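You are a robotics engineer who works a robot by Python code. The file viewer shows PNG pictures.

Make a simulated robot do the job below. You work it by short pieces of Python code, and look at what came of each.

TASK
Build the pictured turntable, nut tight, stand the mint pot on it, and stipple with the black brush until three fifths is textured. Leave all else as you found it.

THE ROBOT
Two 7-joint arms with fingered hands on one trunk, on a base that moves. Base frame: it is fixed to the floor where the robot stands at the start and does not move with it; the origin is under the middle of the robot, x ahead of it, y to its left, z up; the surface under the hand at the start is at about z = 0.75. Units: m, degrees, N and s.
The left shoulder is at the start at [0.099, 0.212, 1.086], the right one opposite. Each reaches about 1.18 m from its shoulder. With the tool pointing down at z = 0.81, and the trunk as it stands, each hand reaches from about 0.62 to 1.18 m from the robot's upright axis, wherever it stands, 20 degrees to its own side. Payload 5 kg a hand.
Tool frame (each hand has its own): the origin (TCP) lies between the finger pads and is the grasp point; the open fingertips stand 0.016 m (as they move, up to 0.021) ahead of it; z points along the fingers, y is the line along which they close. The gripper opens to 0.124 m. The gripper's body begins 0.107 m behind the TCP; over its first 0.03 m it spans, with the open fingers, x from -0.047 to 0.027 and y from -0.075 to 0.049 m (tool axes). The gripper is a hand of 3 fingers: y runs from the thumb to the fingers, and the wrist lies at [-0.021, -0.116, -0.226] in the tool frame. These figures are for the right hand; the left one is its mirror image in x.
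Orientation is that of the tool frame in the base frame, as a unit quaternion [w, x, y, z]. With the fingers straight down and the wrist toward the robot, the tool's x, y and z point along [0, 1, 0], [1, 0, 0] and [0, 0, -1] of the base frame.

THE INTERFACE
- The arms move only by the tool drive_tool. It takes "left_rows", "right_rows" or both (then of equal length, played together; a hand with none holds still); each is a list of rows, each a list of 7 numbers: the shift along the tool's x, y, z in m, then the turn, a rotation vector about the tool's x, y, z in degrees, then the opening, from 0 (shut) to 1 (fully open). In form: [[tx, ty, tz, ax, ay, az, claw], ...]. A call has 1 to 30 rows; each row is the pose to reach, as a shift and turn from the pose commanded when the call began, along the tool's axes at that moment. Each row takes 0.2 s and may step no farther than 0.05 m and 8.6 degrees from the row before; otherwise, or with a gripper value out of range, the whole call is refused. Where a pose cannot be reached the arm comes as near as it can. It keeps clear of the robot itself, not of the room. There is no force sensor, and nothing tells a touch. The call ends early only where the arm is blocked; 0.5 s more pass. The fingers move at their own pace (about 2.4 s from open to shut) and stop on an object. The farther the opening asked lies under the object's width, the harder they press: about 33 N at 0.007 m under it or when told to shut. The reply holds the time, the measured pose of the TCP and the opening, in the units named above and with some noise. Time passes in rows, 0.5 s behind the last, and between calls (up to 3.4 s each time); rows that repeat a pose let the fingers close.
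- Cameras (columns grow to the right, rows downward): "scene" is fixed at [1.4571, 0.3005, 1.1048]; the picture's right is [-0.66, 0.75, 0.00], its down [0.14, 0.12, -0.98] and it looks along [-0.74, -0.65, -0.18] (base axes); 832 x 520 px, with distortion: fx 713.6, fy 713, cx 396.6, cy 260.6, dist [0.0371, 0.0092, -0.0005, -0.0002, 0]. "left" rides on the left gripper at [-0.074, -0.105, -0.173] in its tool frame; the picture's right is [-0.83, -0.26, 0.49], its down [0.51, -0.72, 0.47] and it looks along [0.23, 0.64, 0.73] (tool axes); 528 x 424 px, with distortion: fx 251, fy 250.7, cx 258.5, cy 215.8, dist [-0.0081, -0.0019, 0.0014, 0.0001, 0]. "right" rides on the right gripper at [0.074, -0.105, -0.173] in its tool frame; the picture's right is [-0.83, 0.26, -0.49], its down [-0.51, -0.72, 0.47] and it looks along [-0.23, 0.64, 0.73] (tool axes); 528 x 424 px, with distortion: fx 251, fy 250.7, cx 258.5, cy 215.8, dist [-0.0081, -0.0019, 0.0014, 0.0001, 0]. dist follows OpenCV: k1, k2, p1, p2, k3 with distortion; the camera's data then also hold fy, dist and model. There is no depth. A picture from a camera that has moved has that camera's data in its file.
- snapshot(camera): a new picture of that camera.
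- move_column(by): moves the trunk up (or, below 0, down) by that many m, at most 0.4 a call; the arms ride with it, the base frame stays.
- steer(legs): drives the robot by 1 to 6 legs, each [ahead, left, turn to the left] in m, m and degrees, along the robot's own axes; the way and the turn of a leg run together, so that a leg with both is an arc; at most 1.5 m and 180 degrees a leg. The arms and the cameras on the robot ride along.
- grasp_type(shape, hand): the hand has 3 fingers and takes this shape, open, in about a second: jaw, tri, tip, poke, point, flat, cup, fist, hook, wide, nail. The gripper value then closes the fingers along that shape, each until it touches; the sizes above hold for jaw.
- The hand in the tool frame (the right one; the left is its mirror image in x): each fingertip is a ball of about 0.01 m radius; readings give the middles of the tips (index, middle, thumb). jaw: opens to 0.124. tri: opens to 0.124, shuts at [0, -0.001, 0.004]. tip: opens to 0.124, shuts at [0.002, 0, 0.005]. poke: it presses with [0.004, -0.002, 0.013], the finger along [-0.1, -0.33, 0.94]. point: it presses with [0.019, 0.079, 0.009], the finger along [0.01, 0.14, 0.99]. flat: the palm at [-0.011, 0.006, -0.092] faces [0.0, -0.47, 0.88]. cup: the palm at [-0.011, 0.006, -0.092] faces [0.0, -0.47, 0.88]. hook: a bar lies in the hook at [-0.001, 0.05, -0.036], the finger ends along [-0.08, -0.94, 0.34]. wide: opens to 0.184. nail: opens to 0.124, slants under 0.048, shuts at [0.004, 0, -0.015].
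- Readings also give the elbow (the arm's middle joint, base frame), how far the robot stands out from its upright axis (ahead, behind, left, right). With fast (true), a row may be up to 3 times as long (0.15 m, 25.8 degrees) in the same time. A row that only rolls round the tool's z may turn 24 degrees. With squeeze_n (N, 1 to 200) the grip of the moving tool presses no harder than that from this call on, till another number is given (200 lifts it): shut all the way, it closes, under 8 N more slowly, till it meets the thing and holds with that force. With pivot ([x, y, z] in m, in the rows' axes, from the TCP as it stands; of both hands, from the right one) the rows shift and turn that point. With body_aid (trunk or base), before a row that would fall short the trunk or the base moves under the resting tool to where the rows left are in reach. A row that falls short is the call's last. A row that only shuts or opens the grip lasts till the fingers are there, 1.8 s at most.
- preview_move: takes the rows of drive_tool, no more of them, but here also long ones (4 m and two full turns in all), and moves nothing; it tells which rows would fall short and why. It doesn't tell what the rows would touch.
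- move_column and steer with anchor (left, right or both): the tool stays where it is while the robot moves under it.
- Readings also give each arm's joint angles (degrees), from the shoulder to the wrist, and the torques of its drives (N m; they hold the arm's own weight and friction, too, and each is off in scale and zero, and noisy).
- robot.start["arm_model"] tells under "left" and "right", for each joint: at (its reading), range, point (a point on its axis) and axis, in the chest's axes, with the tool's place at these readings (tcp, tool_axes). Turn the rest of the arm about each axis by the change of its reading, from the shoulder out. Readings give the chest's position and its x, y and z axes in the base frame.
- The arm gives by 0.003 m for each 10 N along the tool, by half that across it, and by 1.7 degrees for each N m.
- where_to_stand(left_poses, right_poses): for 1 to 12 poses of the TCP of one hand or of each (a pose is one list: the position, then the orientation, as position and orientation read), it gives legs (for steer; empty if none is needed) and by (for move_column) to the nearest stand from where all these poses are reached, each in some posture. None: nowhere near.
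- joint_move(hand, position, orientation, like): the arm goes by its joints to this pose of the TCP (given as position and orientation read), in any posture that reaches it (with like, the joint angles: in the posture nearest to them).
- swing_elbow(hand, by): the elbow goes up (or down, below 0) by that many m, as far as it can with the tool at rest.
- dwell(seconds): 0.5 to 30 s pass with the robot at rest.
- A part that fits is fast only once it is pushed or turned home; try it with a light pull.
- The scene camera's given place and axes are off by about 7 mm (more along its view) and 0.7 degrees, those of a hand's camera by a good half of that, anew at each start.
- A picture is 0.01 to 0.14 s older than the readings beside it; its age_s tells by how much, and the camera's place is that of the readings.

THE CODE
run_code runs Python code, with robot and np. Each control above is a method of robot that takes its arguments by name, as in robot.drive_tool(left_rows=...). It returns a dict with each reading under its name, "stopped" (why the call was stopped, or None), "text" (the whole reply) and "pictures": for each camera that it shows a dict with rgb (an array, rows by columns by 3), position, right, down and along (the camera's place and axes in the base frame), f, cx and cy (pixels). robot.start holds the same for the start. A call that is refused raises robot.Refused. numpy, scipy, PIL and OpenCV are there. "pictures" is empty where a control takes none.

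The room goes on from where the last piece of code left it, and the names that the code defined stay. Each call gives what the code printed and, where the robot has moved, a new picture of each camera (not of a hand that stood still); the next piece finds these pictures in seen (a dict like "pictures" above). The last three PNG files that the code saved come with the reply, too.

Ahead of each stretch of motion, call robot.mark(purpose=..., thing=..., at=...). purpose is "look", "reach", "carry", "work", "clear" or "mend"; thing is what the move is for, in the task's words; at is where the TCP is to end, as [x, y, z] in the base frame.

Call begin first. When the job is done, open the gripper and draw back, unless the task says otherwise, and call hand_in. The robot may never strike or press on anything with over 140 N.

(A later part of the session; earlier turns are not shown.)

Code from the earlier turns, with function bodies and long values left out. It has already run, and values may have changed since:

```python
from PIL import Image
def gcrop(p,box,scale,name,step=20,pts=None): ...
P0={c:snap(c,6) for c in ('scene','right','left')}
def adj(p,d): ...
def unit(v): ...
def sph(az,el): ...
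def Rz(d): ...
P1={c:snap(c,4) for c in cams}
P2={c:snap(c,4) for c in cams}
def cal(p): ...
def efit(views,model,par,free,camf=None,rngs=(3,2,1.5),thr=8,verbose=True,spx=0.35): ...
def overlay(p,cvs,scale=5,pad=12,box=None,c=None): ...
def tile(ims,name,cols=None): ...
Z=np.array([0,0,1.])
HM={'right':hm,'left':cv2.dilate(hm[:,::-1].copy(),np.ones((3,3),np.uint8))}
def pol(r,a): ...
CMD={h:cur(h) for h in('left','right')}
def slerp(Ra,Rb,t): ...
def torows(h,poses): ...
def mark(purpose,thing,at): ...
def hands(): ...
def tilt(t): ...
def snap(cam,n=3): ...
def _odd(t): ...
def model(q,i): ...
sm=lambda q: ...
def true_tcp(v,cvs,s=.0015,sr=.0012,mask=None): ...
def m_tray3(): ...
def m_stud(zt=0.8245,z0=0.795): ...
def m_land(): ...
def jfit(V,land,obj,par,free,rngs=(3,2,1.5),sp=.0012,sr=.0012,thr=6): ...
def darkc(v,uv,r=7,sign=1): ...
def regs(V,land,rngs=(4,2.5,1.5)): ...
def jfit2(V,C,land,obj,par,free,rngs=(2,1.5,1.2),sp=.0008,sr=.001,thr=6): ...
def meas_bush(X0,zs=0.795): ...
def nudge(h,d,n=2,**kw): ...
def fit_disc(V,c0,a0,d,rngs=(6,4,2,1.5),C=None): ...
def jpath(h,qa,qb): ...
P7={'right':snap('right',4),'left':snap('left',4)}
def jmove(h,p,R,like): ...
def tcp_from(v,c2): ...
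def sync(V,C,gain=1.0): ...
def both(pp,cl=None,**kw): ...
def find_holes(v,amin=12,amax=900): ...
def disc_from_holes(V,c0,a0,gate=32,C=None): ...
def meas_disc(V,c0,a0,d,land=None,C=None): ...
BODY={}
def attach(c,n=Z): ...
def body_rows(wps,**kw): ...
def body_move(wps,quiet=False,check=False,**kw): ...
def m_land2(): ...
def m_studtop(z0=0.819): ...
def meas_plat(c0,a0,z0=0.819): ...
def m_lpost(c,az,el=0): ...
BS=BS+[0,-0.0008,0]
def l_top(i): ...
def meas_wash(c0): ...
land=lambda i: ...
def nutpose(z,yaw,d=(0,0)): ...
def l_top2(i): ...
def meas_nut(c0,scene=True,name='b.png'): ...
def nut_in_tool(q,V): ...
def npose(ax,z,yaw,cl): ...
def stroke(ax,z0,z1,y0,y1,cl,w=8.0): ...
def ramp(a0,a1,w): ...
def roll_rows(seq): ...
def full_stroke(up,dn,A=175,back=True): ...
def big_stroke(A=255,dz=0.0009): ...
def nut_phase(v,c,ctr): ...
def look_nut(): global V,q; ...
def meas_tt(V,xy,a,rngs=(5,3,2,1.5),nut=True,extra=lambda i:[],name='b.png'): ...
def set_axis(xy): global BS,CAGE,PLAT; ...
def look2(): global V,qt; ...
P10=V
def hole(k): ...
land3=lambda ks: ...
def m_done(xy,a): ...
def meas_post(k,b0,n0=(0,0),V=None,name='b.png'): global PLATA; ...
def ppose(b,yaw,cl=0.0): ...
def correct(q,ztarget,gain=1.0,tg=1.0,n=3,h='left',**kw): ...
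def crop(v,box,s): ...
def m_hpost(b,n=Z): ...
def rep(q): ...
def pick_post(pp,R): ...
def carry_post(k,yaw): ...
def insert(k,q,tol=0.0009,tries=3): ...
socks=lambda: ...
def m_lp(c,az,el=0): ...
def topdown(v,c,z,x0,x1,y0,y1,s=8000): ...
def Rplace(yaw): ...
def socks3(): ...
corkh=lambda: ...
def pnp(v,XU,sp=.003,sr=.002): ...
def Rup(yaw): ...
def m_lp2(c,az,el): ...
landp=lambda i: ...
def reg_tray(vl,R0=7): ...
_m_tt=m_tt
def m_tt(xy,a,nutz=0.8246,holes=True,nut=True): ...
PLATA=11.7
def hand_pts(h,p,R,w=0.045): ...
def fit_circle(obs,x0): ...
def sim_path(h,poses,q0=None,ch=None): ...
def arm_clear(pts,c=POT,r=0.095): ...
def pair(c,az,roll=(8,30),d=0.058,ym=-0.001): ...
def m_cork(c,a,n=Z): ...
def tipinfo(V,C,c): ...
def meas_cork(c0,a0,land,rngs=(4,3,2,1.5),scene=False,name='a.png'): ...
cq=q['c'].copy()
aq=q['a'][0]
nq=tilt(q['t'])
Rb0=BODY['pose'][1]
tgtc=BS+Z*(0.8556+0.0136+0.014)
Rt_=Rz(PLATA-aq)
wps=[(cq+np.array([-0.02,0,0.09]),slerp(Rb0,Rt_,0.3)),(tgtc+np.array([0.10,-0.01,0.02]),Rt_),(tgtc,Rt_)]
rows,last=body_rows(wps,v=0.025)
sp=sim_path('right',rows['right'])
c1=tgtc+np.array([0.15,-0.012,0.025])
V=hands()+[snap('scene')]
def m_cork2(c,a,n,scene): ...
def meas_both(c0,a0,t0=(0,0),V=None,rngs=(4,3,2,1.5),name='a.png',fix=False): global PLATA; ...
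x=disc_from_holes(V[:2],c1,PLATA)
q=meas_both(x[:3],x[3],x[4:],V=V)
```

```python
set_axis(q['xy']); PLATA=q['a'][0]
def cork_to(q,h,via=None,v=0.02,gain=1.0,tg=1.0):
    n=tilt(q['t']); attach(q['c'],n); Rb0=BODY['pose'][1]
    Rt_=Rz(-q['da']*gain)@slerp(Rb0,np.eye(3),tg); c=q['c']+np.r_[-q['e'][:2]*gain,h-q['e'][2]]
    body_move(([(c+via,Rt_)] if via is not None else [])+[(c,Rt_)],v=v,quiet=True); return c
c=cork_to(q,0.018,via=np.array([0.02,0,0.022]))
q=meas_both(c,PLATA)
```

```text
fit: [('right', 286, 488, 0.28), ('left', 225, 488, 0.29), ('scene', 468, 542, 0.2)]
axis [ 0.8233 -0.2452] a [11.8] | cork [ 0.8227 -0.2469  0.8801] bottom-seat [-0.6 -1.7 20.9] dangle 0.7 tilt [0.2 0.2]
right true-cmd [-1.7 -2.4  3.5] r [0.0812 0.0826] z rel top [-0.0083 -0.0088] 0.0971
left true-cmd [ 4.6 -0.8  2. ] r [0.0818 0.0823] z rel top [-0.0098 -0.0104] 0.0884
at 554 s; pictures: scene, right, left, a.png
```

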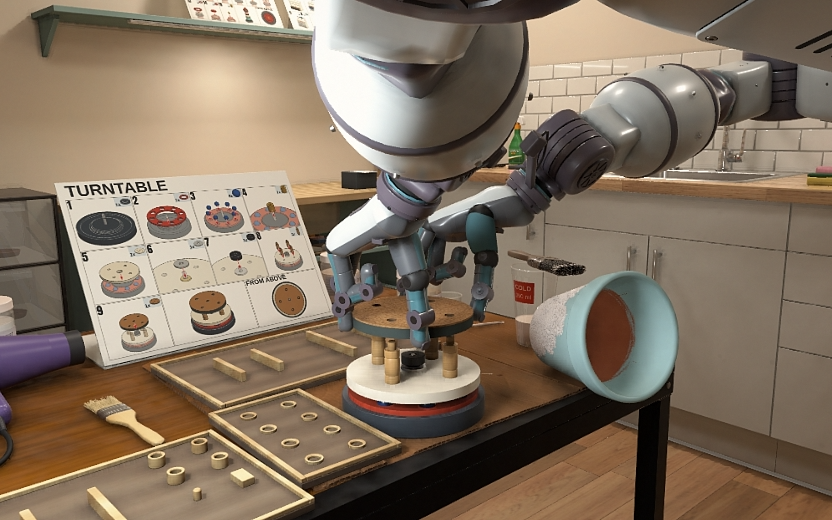

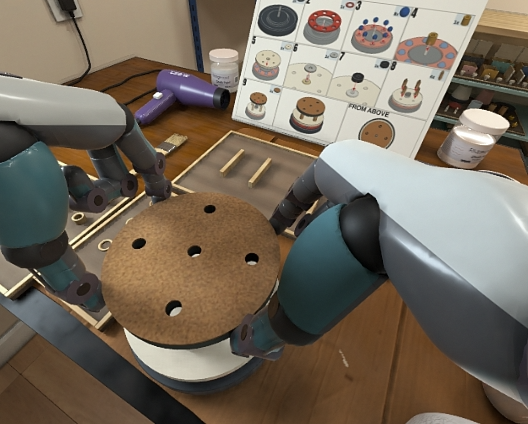

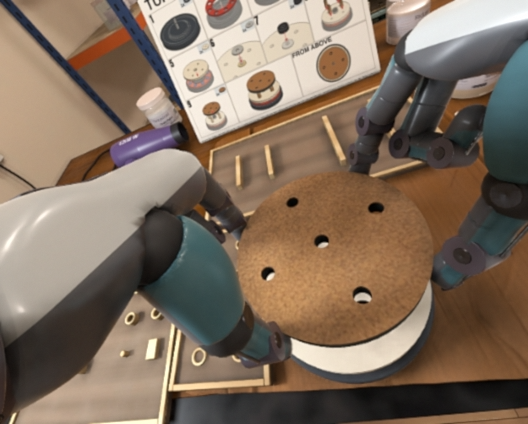

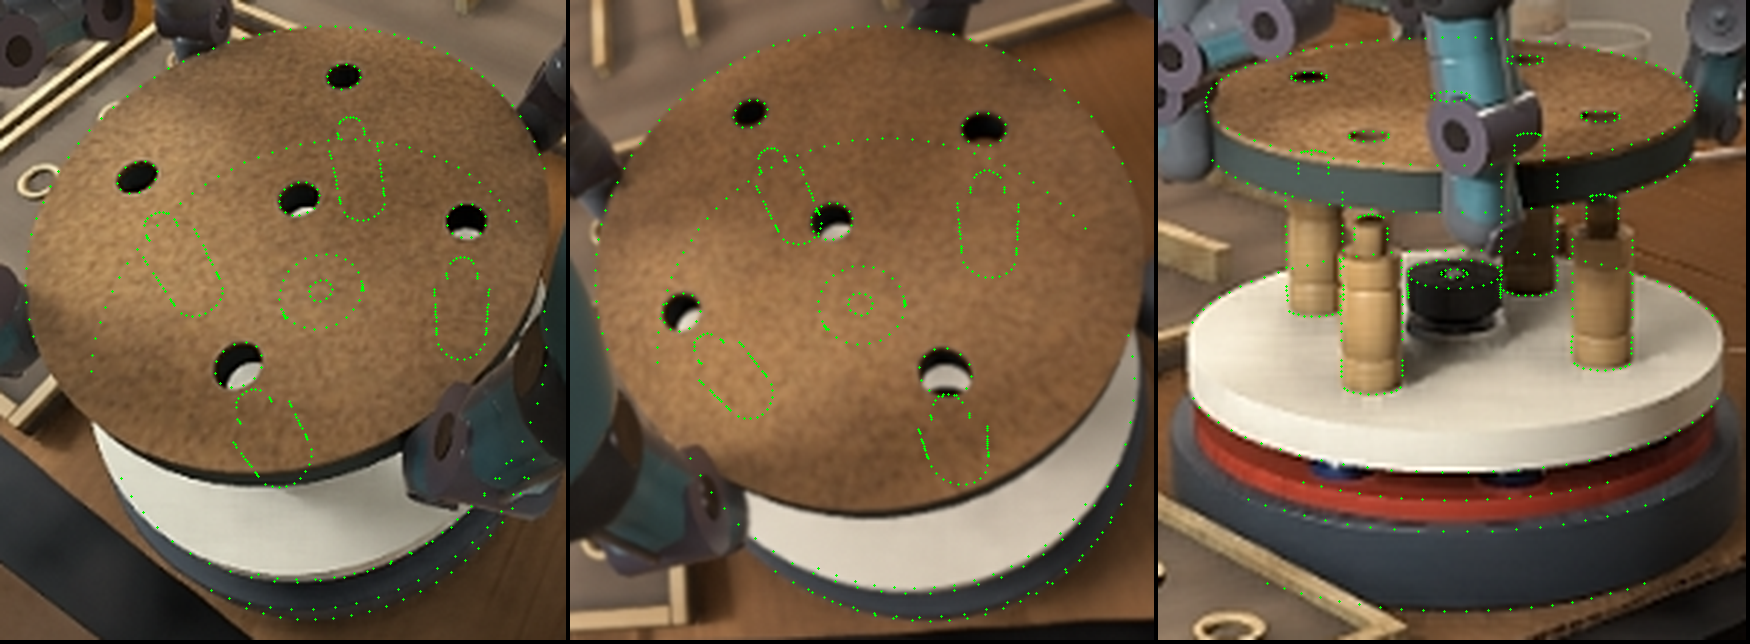

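```python
def m_ttn(xy):
    B=np.array([xy[0],xy[1],0.]); return [('c',B+Z*0.8056,Z,0.082,(-60,60),40),('c',B+Z*0.7549,Z,0.0874,(-50,50),30)]
def meas_both(c0,a0,t0=(0,0),V=None,rngs=(3,2,1.5),name='a.png'):
    if V is None: V=hands()+[snap('scene')]; V[0]['mask']=HM['right']; V[1]['mask']=HM['left']
    C=[cal(v) for v in V]; sg=np.array([[.0012]*3+[.001]*3 if v['cam']!='scene' else [.0003]*6 for v in V])
    def mod(q,i):
        sc_=V[i]['cam']=='scene'
        if sc_:
            cv=_m_tt(q['xy'],0,0.8246,False,True)
            for k in range(4): cv+=[m_hpost(np.r_[q['xy'],0.7956]+pol(0.05,q['a'][0]+90*k))[j] for j in ((0,1,2,5) if k<2 else (0,5))]
        else: cv=m_ttn(q['xy'])
        return cv+m_cork2(q['c'],q['ca'][0],tilt(q['t']),sc_)
    q=efit(V,mod,dict(xy=BS[:2],a=[PLATA],c=c0,ca=[a0],t=t0,dv=np.zeros((len(V),6))),dict(xy=.0006,a=1.0,c=.003,ca=2,t=.02,dv=sg),camf=lambda q,i:adj(C[i],q['dv'][i]),rngs=rngs,thr=6)
    n=tilt(q['t']); q['e']=q['c']-n*0.0136-np.r_[q['xy'],0.8456]; q['da']=q['ca'][0]-q['a'][0]; q['V']=V
    print('axis',q['xy'],'a',q['a'].round(1),'| cork',q['c'],'bottom-seat',(q['e']*1000).round(1),'dangle',round(q['da'],1),'tilt',np.degrees(q['t']).round(1)); tipinfo(V[:2],q['_cams'][:2],q['c'])
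    if name: tile([overlay(v,mod(q,i),640,pad=8,c=c) for i,(v,c) in enumerate(zip(V,q['_cams']))],name)
    return q
q=meas_both(q['c'],q['ca'][0],V=q['V'],name=None)
c=cork_to(q,0.0125,v=0.005,gain=0.8,tg=0.5)
q=meas_both(c,PLATA)
```

```text
fit: [('right', 146, 184, 0.12), ('left', 146, 184, 0.17), ('scene', 410, 450, 0.2)]
axis [ 0.8235 -0.2453] a [12.1] | cork [ 0.8227 -0.2469  0.88  ] bottom-seat [-0.8 -1.7 20.8] dangle 0.4 tilt [0.2 0.1]
right true-cmd [-1.8 -2.5  3.3] r [0.0812 0.0825] z rel top [-0.0084 -0.0089] 0.0971
left true-cmd [ 4.5 -0.8  1.9] r [0.0818 0.0823] z rel top [-0.0098 -0.0104] 0.0884
fit: [('right', 139, 184, 0.13), ('left', 150, 184, 0.17), ('scene', 393, 450, 0.2)]
axis [ 0.8233 -0.2453] a [11.9] | cork [ 0.8227 -0.2449  0.8704] bottom-seat [-0.7  0.4 11.2] dangle -0.2 tilt [0.2 0.1]
right true-cmd [-2.4 -1.3  2. ] r [0.0804 0.0826] z rel top [-0.0087 -0.0089] 0.0971
left true-cmd [ 3.7 -0.5  1.1] r [0.0812 0.083 ] z rel top [-0.0096 -0.0098] 0.0912
at 555 s; pictures: scene, right, left, a.png
```

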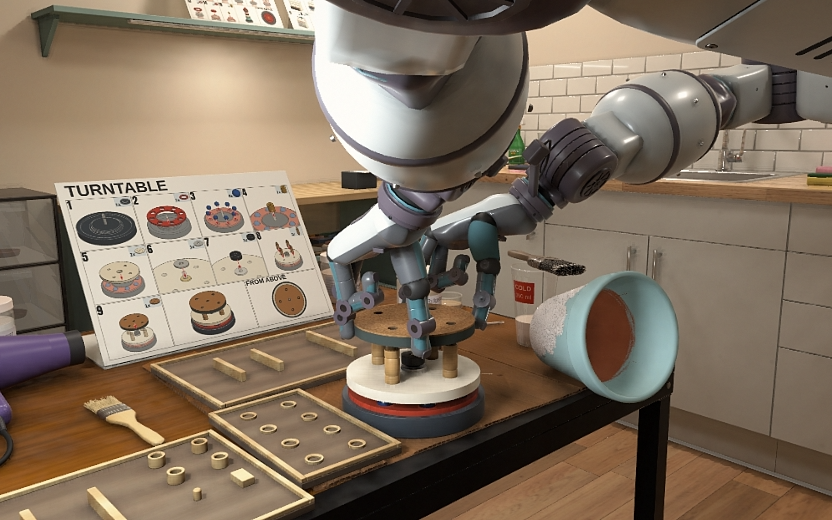

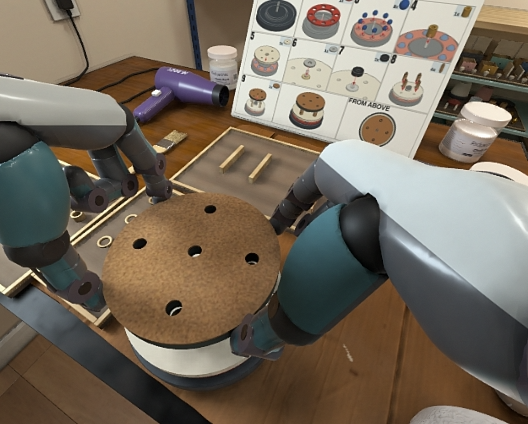

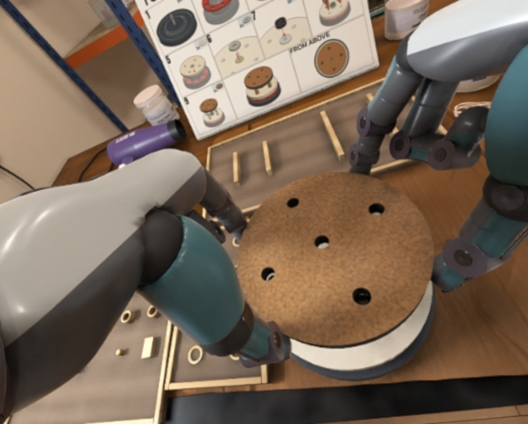

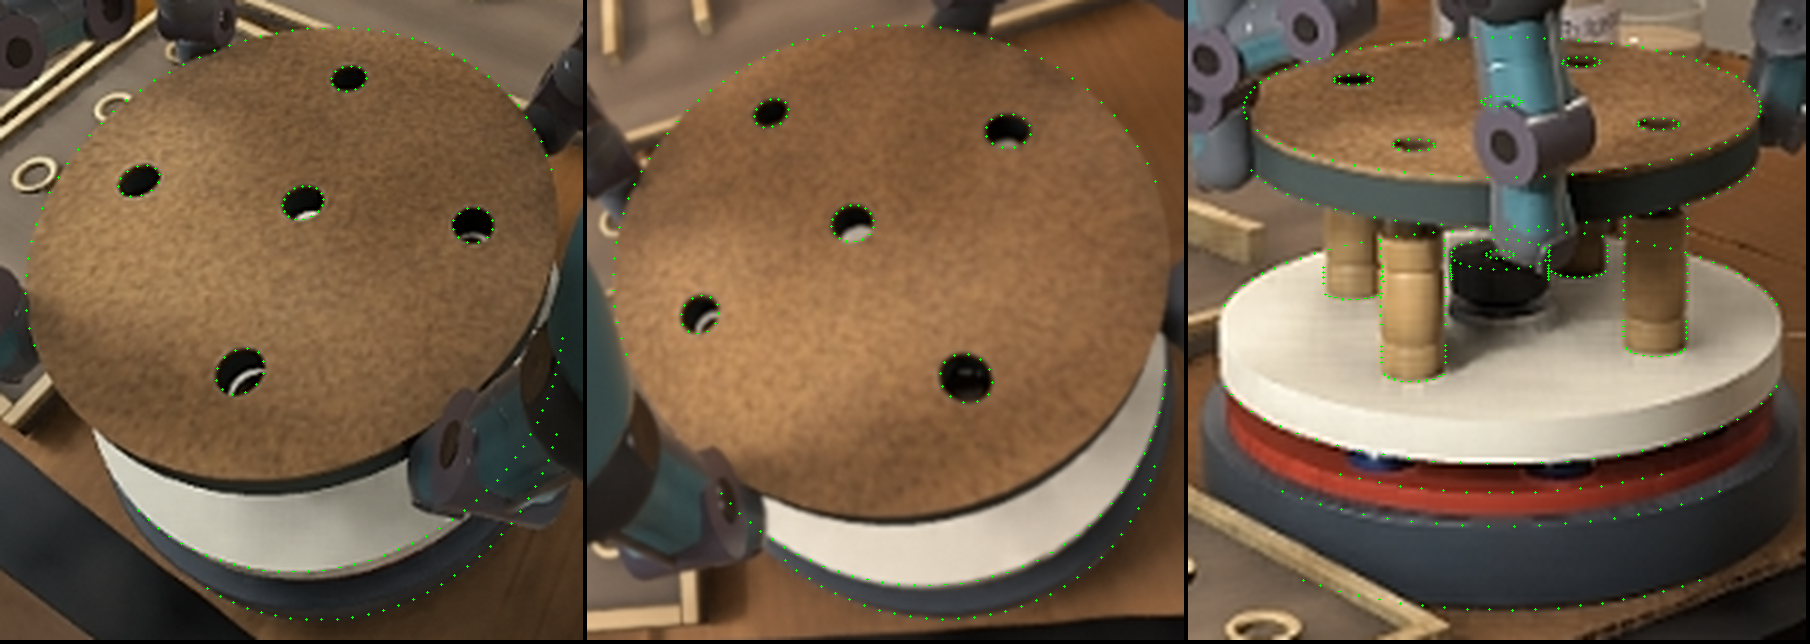

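```python
mark('work','cork plate',CMD['left'][0]-Z*0.011)
c=cork_to(q,0.005,v=0.003,gain=0.7,tg=0.0)
q=meas_both(c,PLATA)
```

```text
fit: [('right', 137, 184, 0.16), ('left', 152, 184, 0.2), ('scene', 377, 450, 0.21)]
axis [ 0.8233 -0.2454] a [12.1] | cork [ 0.8229 -0.2451  0.8647] bottom-seat [-0.5  0.3  5.5] dangle -0.3 tilt [0.1 0.1]
right true-cmd [-2.6 -1.2  2.6] r [0.0803 0.0826] z rel top [-0.0085 -0.0089] 0.0971
left true-cmd [ 3.4 -0.6  1.6] r [0.0812 0.0829] z rel top [-0.0095 -0.0098] 0.0914
at 557 s; pictures: scene, right, left, a.png
```

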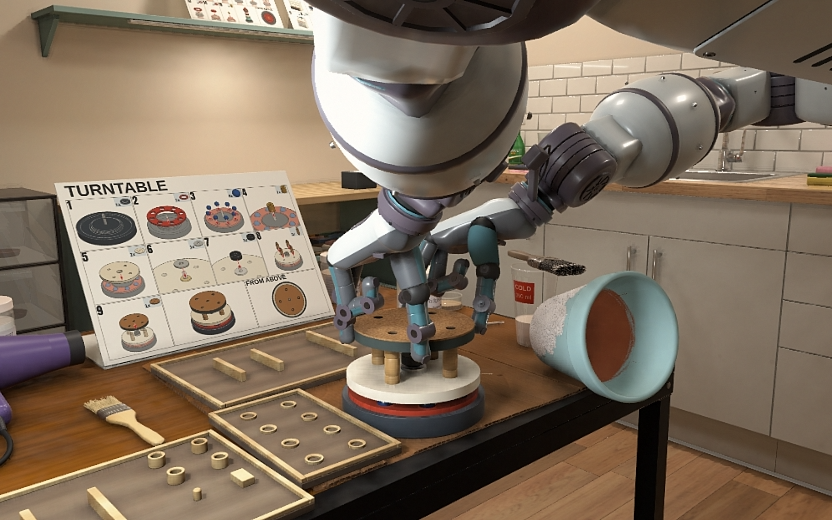

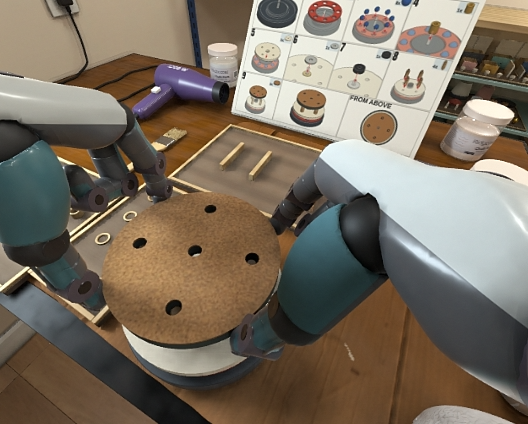

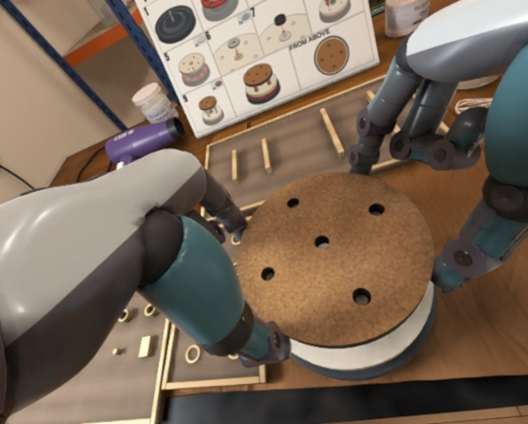

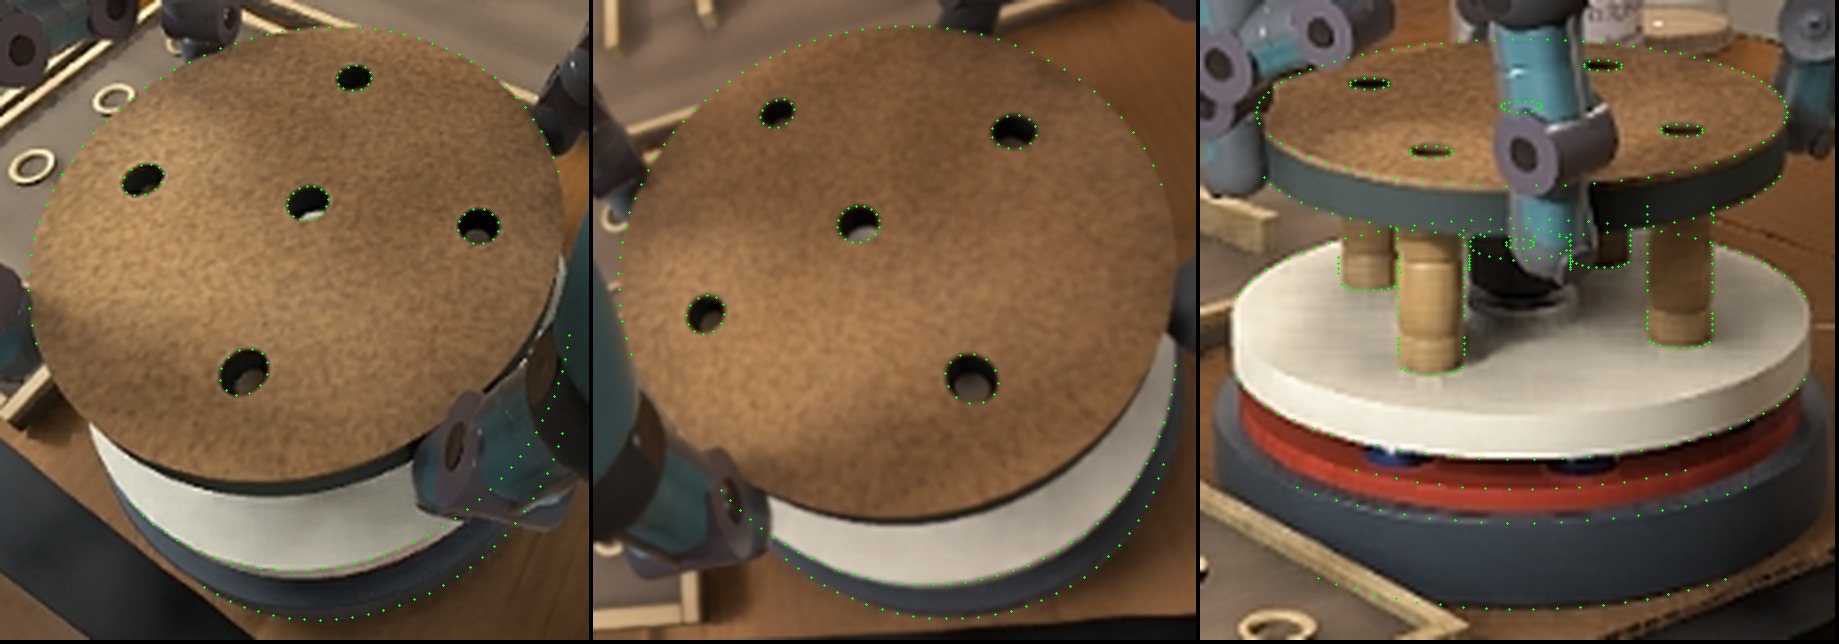

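```python
c=cork_to(q,-0.0012,v=0.003,gain=0.0,tg=0.0)
q=meas_both(c+Z*0.001,PLATA)
```

```text
fit: [('right', 136, 184, 0.14), ('left', 149, 184, 0.18), ('scene', 350, 450, 0.18)]
axis [ 0.8233 -0.2451] a [11.6] | cork [ 0.8233 -0.2449  0.8594] bottom-seat [-0.1  0.2  0.2] dangle 0.3 tilt [0.2 0.1]
right true-cmd [-2.4 -1.3  3.8] r [0.0804 0.0827] z rel top [-0.0081 -0.0091] 0.097
left true-cmd [ 4.  -0.3  2.8] r [0.0814 0.0831] z rel top [-0.0097 -0.0101] 0.0914
at 558 s; pictures: scene, right, left, a.png
```

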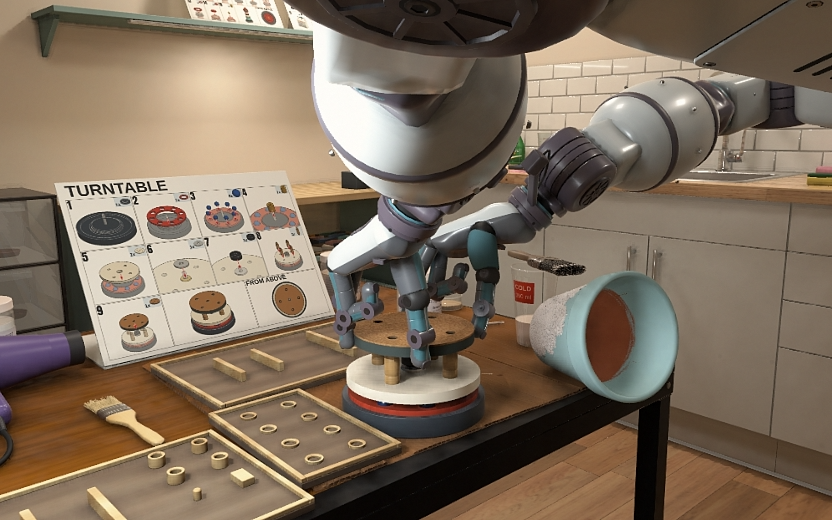

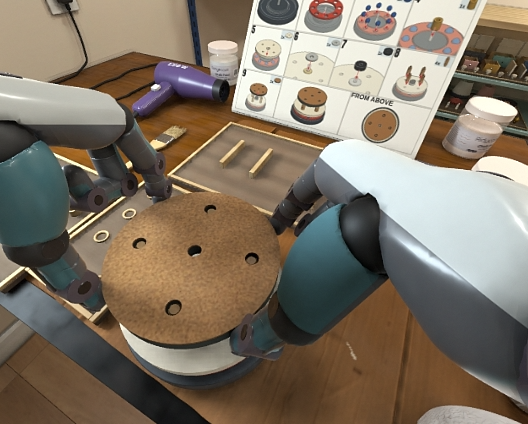

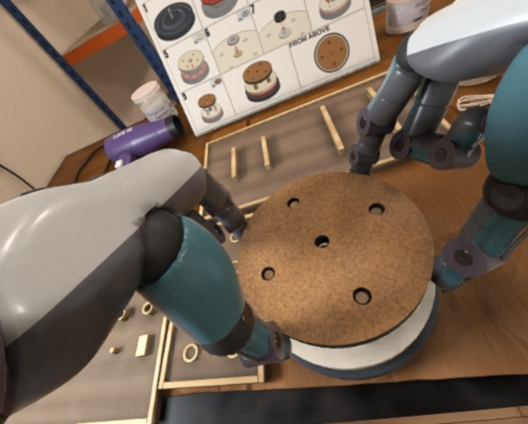

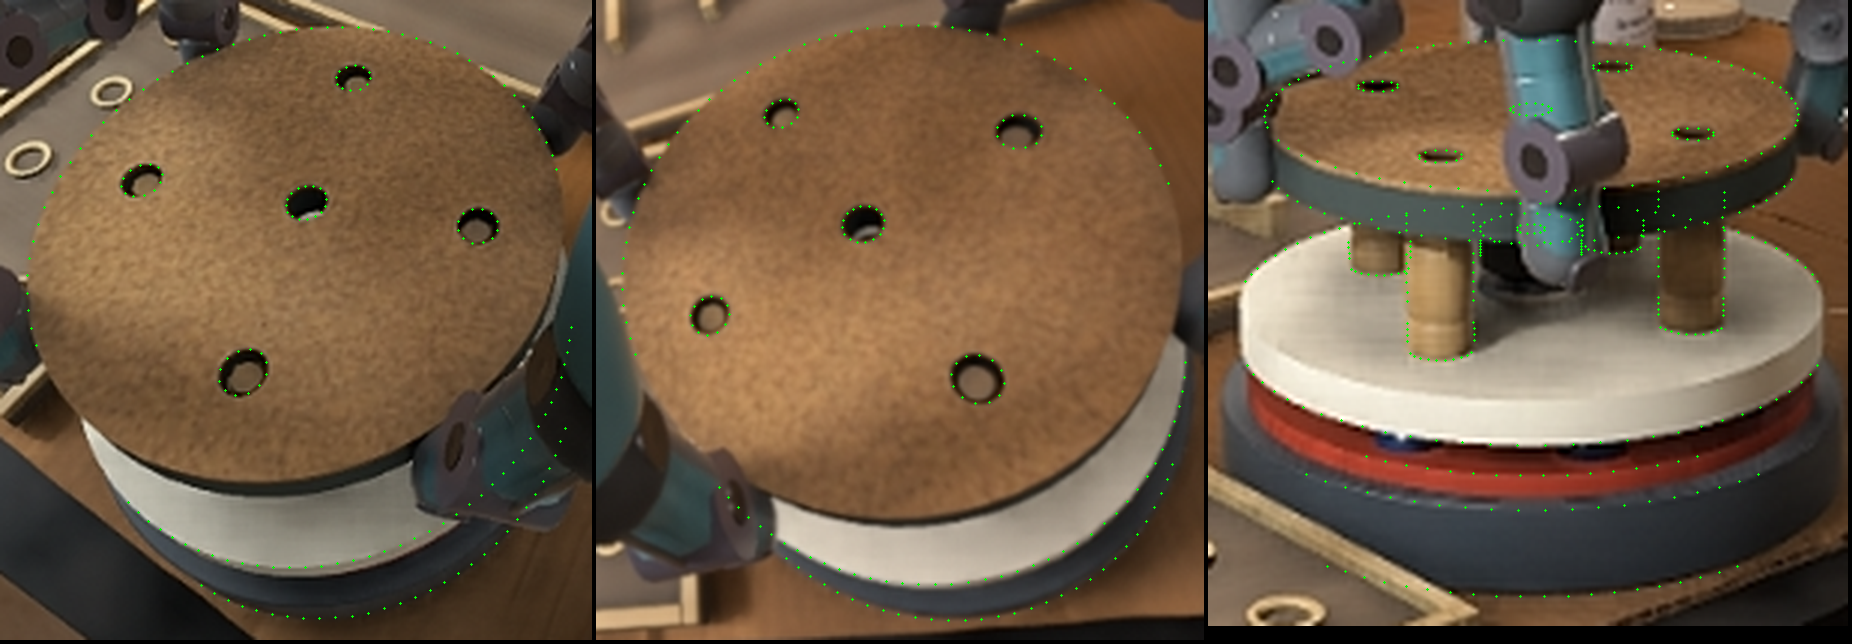

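```python
import inspect
Vs=snap('scene',5); Vh=hands()
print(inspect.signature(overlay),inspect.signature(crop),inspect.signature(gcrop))
Image.fromarray(Vs['rgb']).resize((1664,1040),Image.LANCZOS).save('a.png')
tile([np.array(Image.fromarray(v['rgb']).resize((1056,848),Image.LANCZOS)) for v in (P10[1],P7['right'])],'b.png')
tile([np.array(Image.fromarray(v['rgb']).resize((1056,848),Image.LANCZOS)) for v in (Vh[0],Vh[1])],'c.png')
```

```text
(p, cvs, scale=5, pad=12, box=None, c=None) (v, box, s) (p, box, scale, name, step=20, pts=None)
at 558 s; pictures: a.png
```

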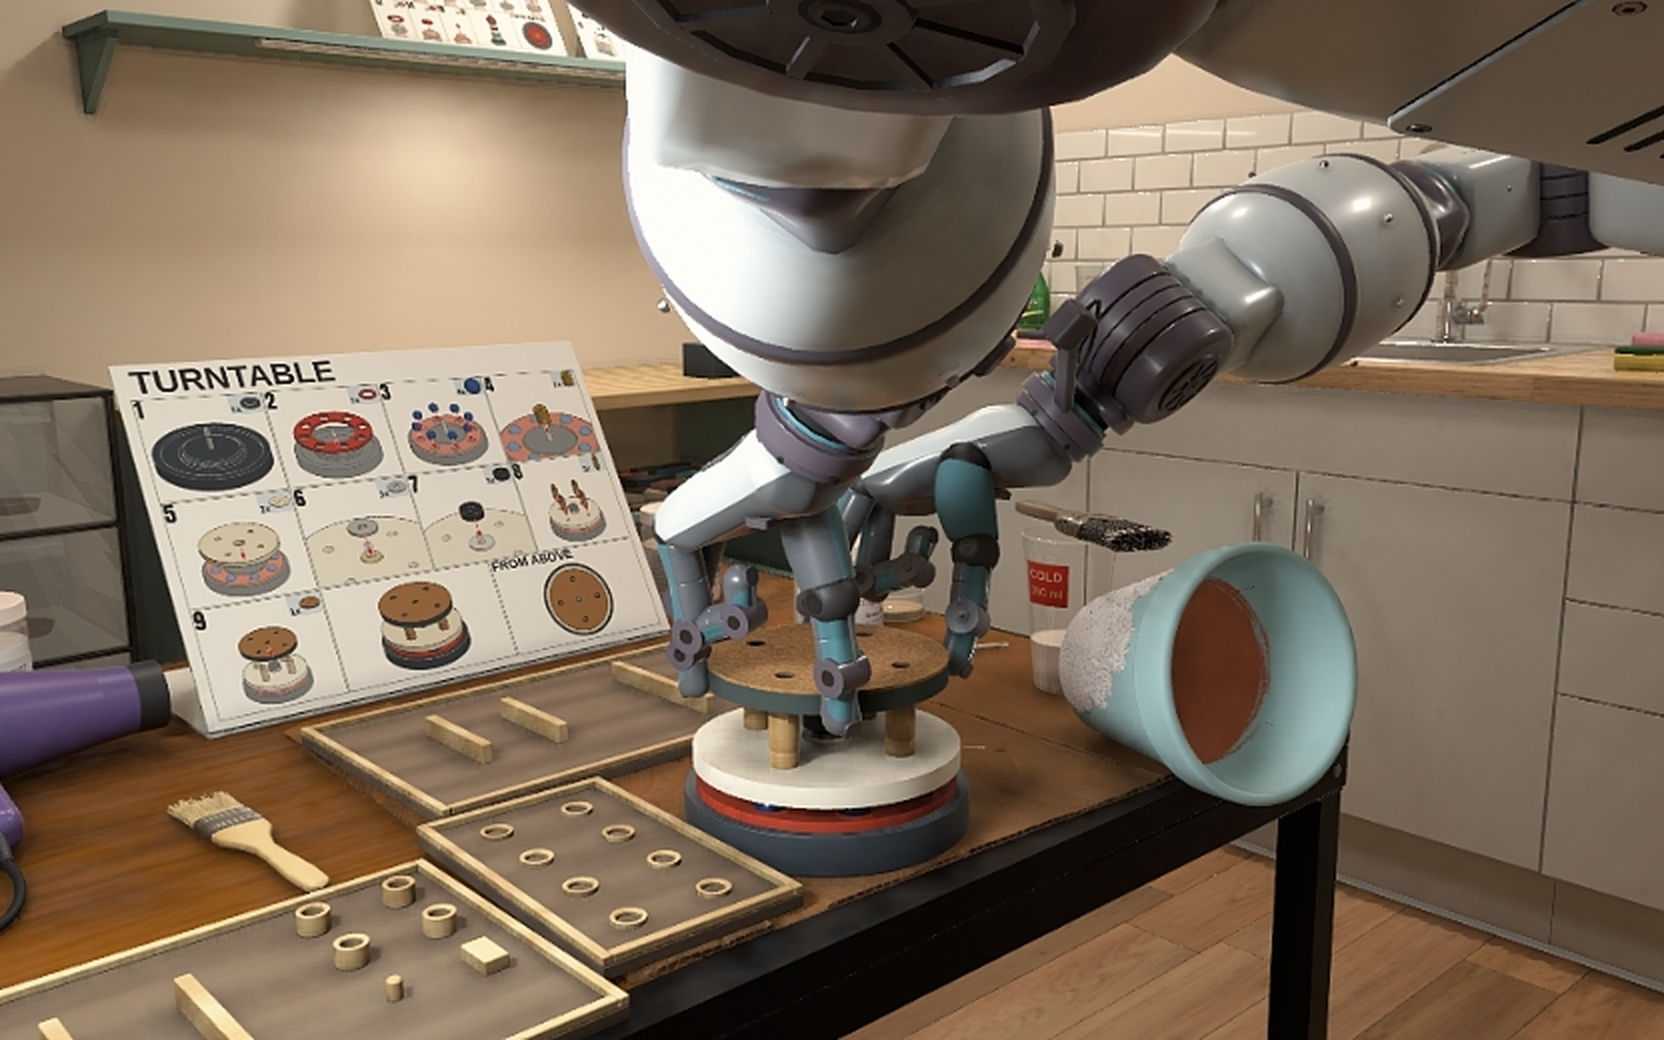

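```python
import os
print(os.getcwd(),[ (f,os.path.getsize(f)) for f in os.listdir('.') if f.endswith('.png')])
tile([np.array(Image.fromarray(v['rgb']).resize((792,636),Image.LANCZOS)) for v in (P10[1],P7['right'])],'b.png')
tile([np.array(Image.fromarray(v['rgb']).resize((792,636),Image.LANCZOS)) for v in (Vh[0],Vh[1])],'c.png')
```

```text
/workdir/runs/start0 [('r.png', 1187685), ('parts.png', 985117), ('a.png', 1596189), ('c.png', 1592658), ('board.png', 1003586), ('l.png', 674899), ('pot.png', 714908), ('rb.png', 535686), ('b.png', 1637311)]
at 558 s; pictures: b.png, c.png
```

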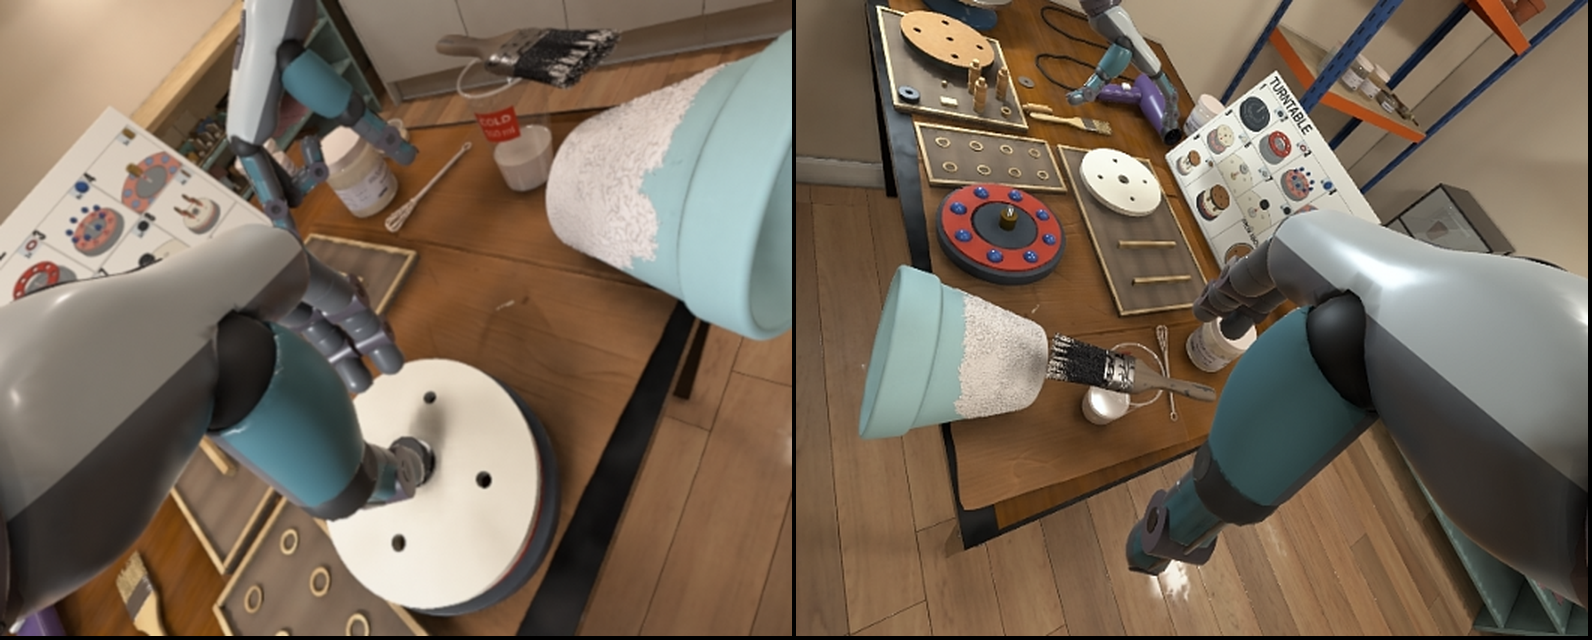

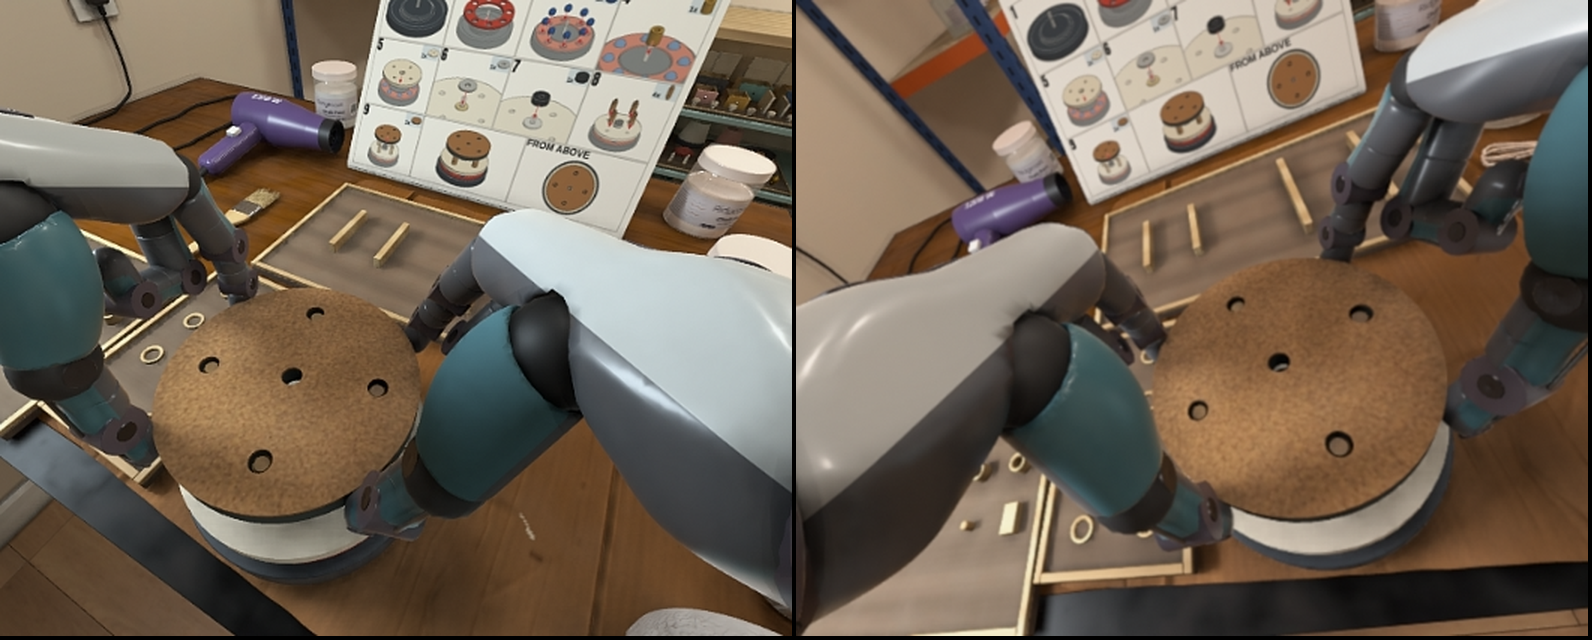

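```python
gcrop(Vs,(495,235,695,415),5,'a.png',step=20)
gcrop(P7['right'],(30,160,300,310),5,'b.png',step=20)
```

```text
at 558 s; pictures: a.png, b.png
```

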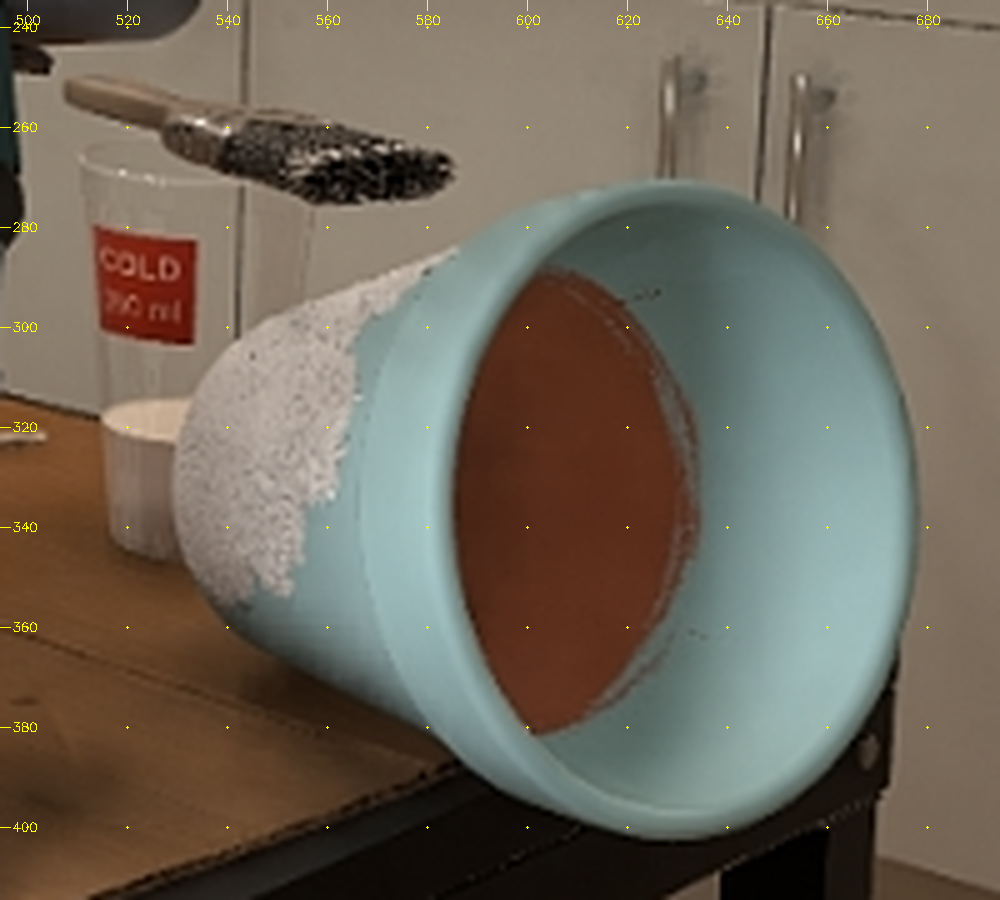

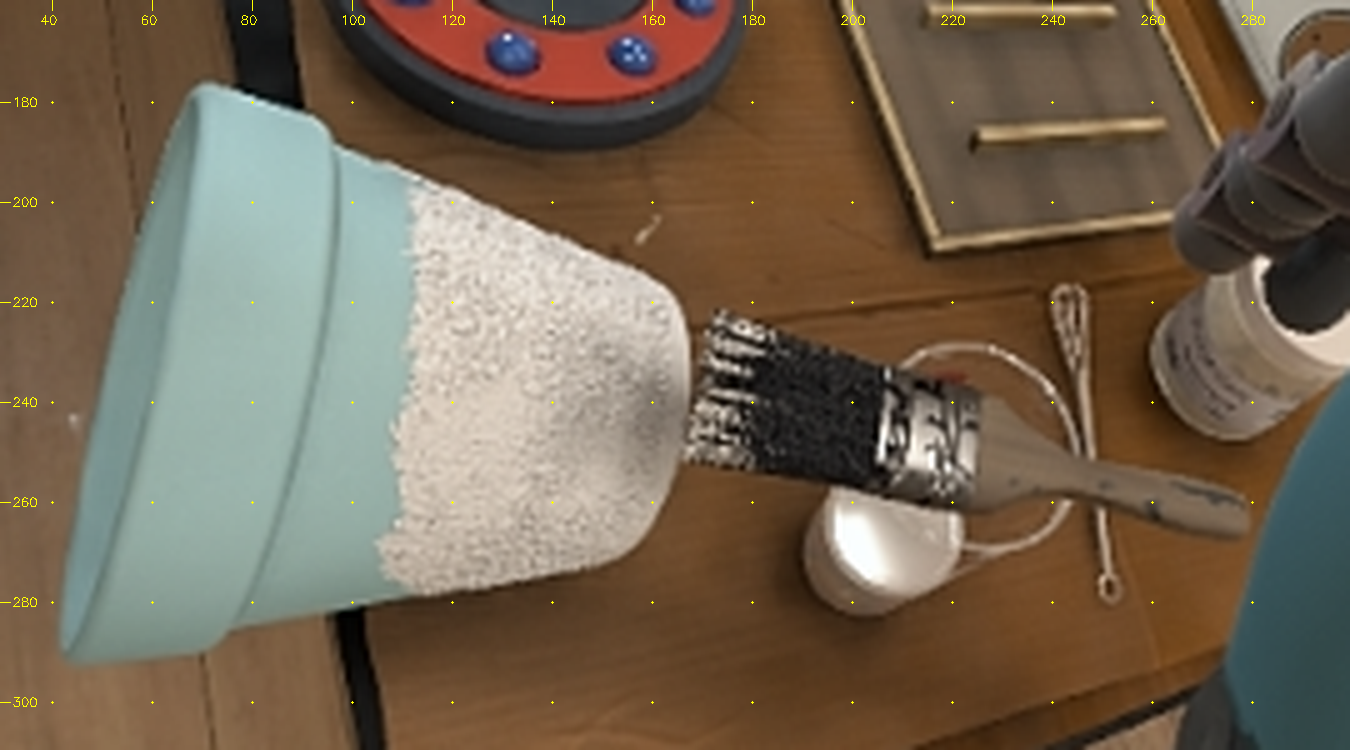

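```python
def cone_sil(c,n,s0,r0,s1,r1,o,N=10,sides=(1,-1),t0=0.05,t1=0.95):
    # silhouettes of a cone frustum seen from o
    k=(r1-r0)/(s1-s0); v=o-c; so=v@n; e1=v-n*so; L=np.linalg.norm(e1); e1=e1/L; e2=np.cross(n,e1)
    cs=(r0+k*(so-s0))/L
    if abs(cs)>=1: return []
    sn=np.sqrt(1-cs*cs); out=[]
    for sg in sides:
        u=cs*e1+sg*sn*e2; a=c+n*s0+u*r0; b=c+n*s1+u*r1
        out.append(('l',a+(b-a)*t0,a+(b-a)*t1,0.0,N))
    return out
def vis_arc(c,n,s,r,k,o):
    v=o-c; so=v@n; L=np.linalg.norm(v-n*so); cs=(r+k*(so-s))/L
    return np.degrees(np.arccos(np.clip(cs,-1,1)))
def m_pot(c,n,d,o,arcs=None):
    ro,ri,hc,rc,rb,H,r0=d; n=unit(n); k=(rb-r0)/(H-hc); cv=[]
    cv+=cone_sil(c,n,-H,r0,-hc,rb,o,6,t0=.12,t1=.8)+cone_sil(c,n,-hc,rc,0,ro,o,3,t0=.25,t1=.75)
    so=(o-c)@n; a=vis_arc(c,n,0,ro,(ro-rc)/hc,o)
    if so>0:
        cv+=[('c',c,n,ro,(a+8,352-a),24),('c',c,n,ri,(-60,60),14)]
    else: cv+=[('c',c,n,ro,(-a+8,a-8),20)]
    a=vis_arc(c,n,-hc,rc,k,o); cv+=[('c',c-n*hc,n,rc,(-a+10,a-10),14)]
    a=vis_arc(c,n,-H,r0,k,o)
    if so>-H: cv+=[('c',c-n*H,n,r0,(-a+10,a-10),14)]
    return cv
PV=[Vs,P7['right'],P10[1],P1['right'],P2['right'],P0['left']]
for v,nm in zip(PV,['scene','right','left','right','right','left']): v['cam']=nm
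PC=[cal(v) for v in PV]
c0=np.array([0.611,-0.061,0.8345]); d0=[0.084,0.076,0.036,0.078,0.072,0.15,0.048]
tile([overlay(v,m_pot(c0,sph(69,13),d0,c['position']),500,pad=12,c=c) for v,c in zip(PV,PC)],'a.png',3)
```

```text
at 558 s; pictures: a.png
```

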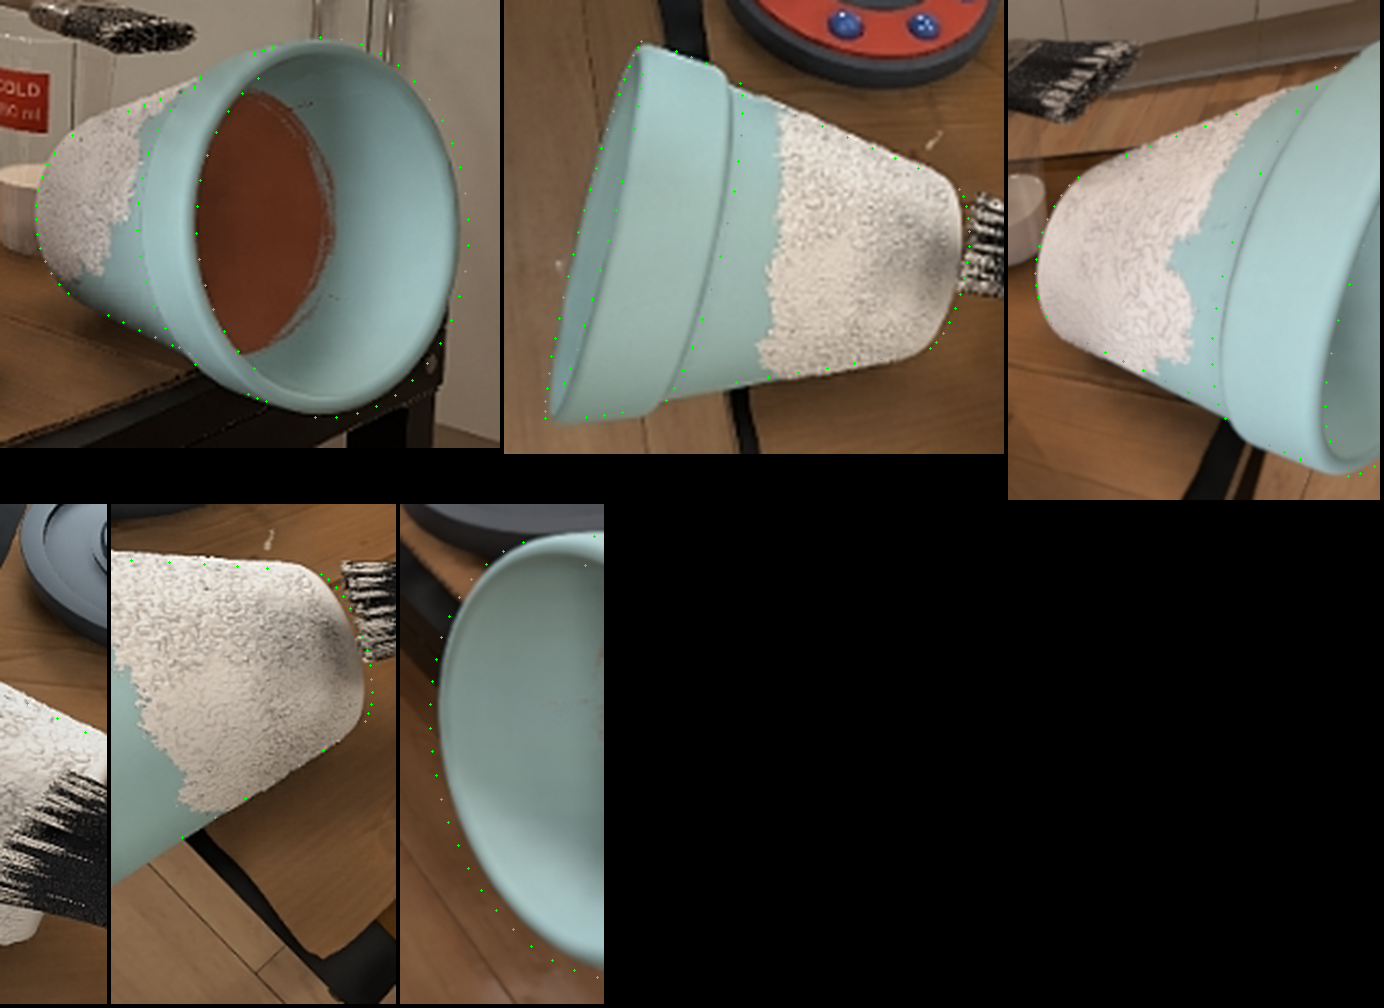

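```python
PV2=[PV[i] for i in (0,1,2,4,5)]; PC2=[cal(v) for v in PV2]
for v in PV2: v['mask']=None
def modp(q,i): return m_pot(q['c'],sph(*q['ae']),q['d'],PC2[i]['position'])
sg=np.array([[.001]*3+[.0015]*3 if v['cam']!='scene' else [.0003]*6 for v in PV2])
qp=efit(PV2,modp,dict(c=[0.610,-0.065,0.836],ae=[69,13],d=[0.083,0.075,0.032,0.078,0.072,0.142,0.048],dv=np.zeros((5,6))),dict(c=.005,ae=3,d=.005,dv=sg),camf=lambda q,i:adj(PC2[i],q['dv'][i]),rngs=(6,4,3,2,1.5),thr=5)
print(qp['c'],qp['ae'],qp['d'],qp['_sd']['d'])
tile([overlay(v,modp(qp,i),520,pad=12,c=c) for i,(v,c) in enumerate(zip(PV2,qp['_cams']))],'a.png',3)
```

```text
fit: [('scene', 98, 102, 0.31), ('right', 101, 102, 0.23), ('left', 65, 102, 0.29), ('right', 33, 84, 0.15), ('left', 24, 102, 0.18)]
[ 0.6099 -0.063   0.8347] [69.8791 12.6225] [0.0828 0.0767 0.0305 0.0806 0.076  0.1429 0.0504] [0.0003 0.0004 0.0003 0.0005 0.0003 0.0005 0.0003]
at 558 s; pictures: a.png
```

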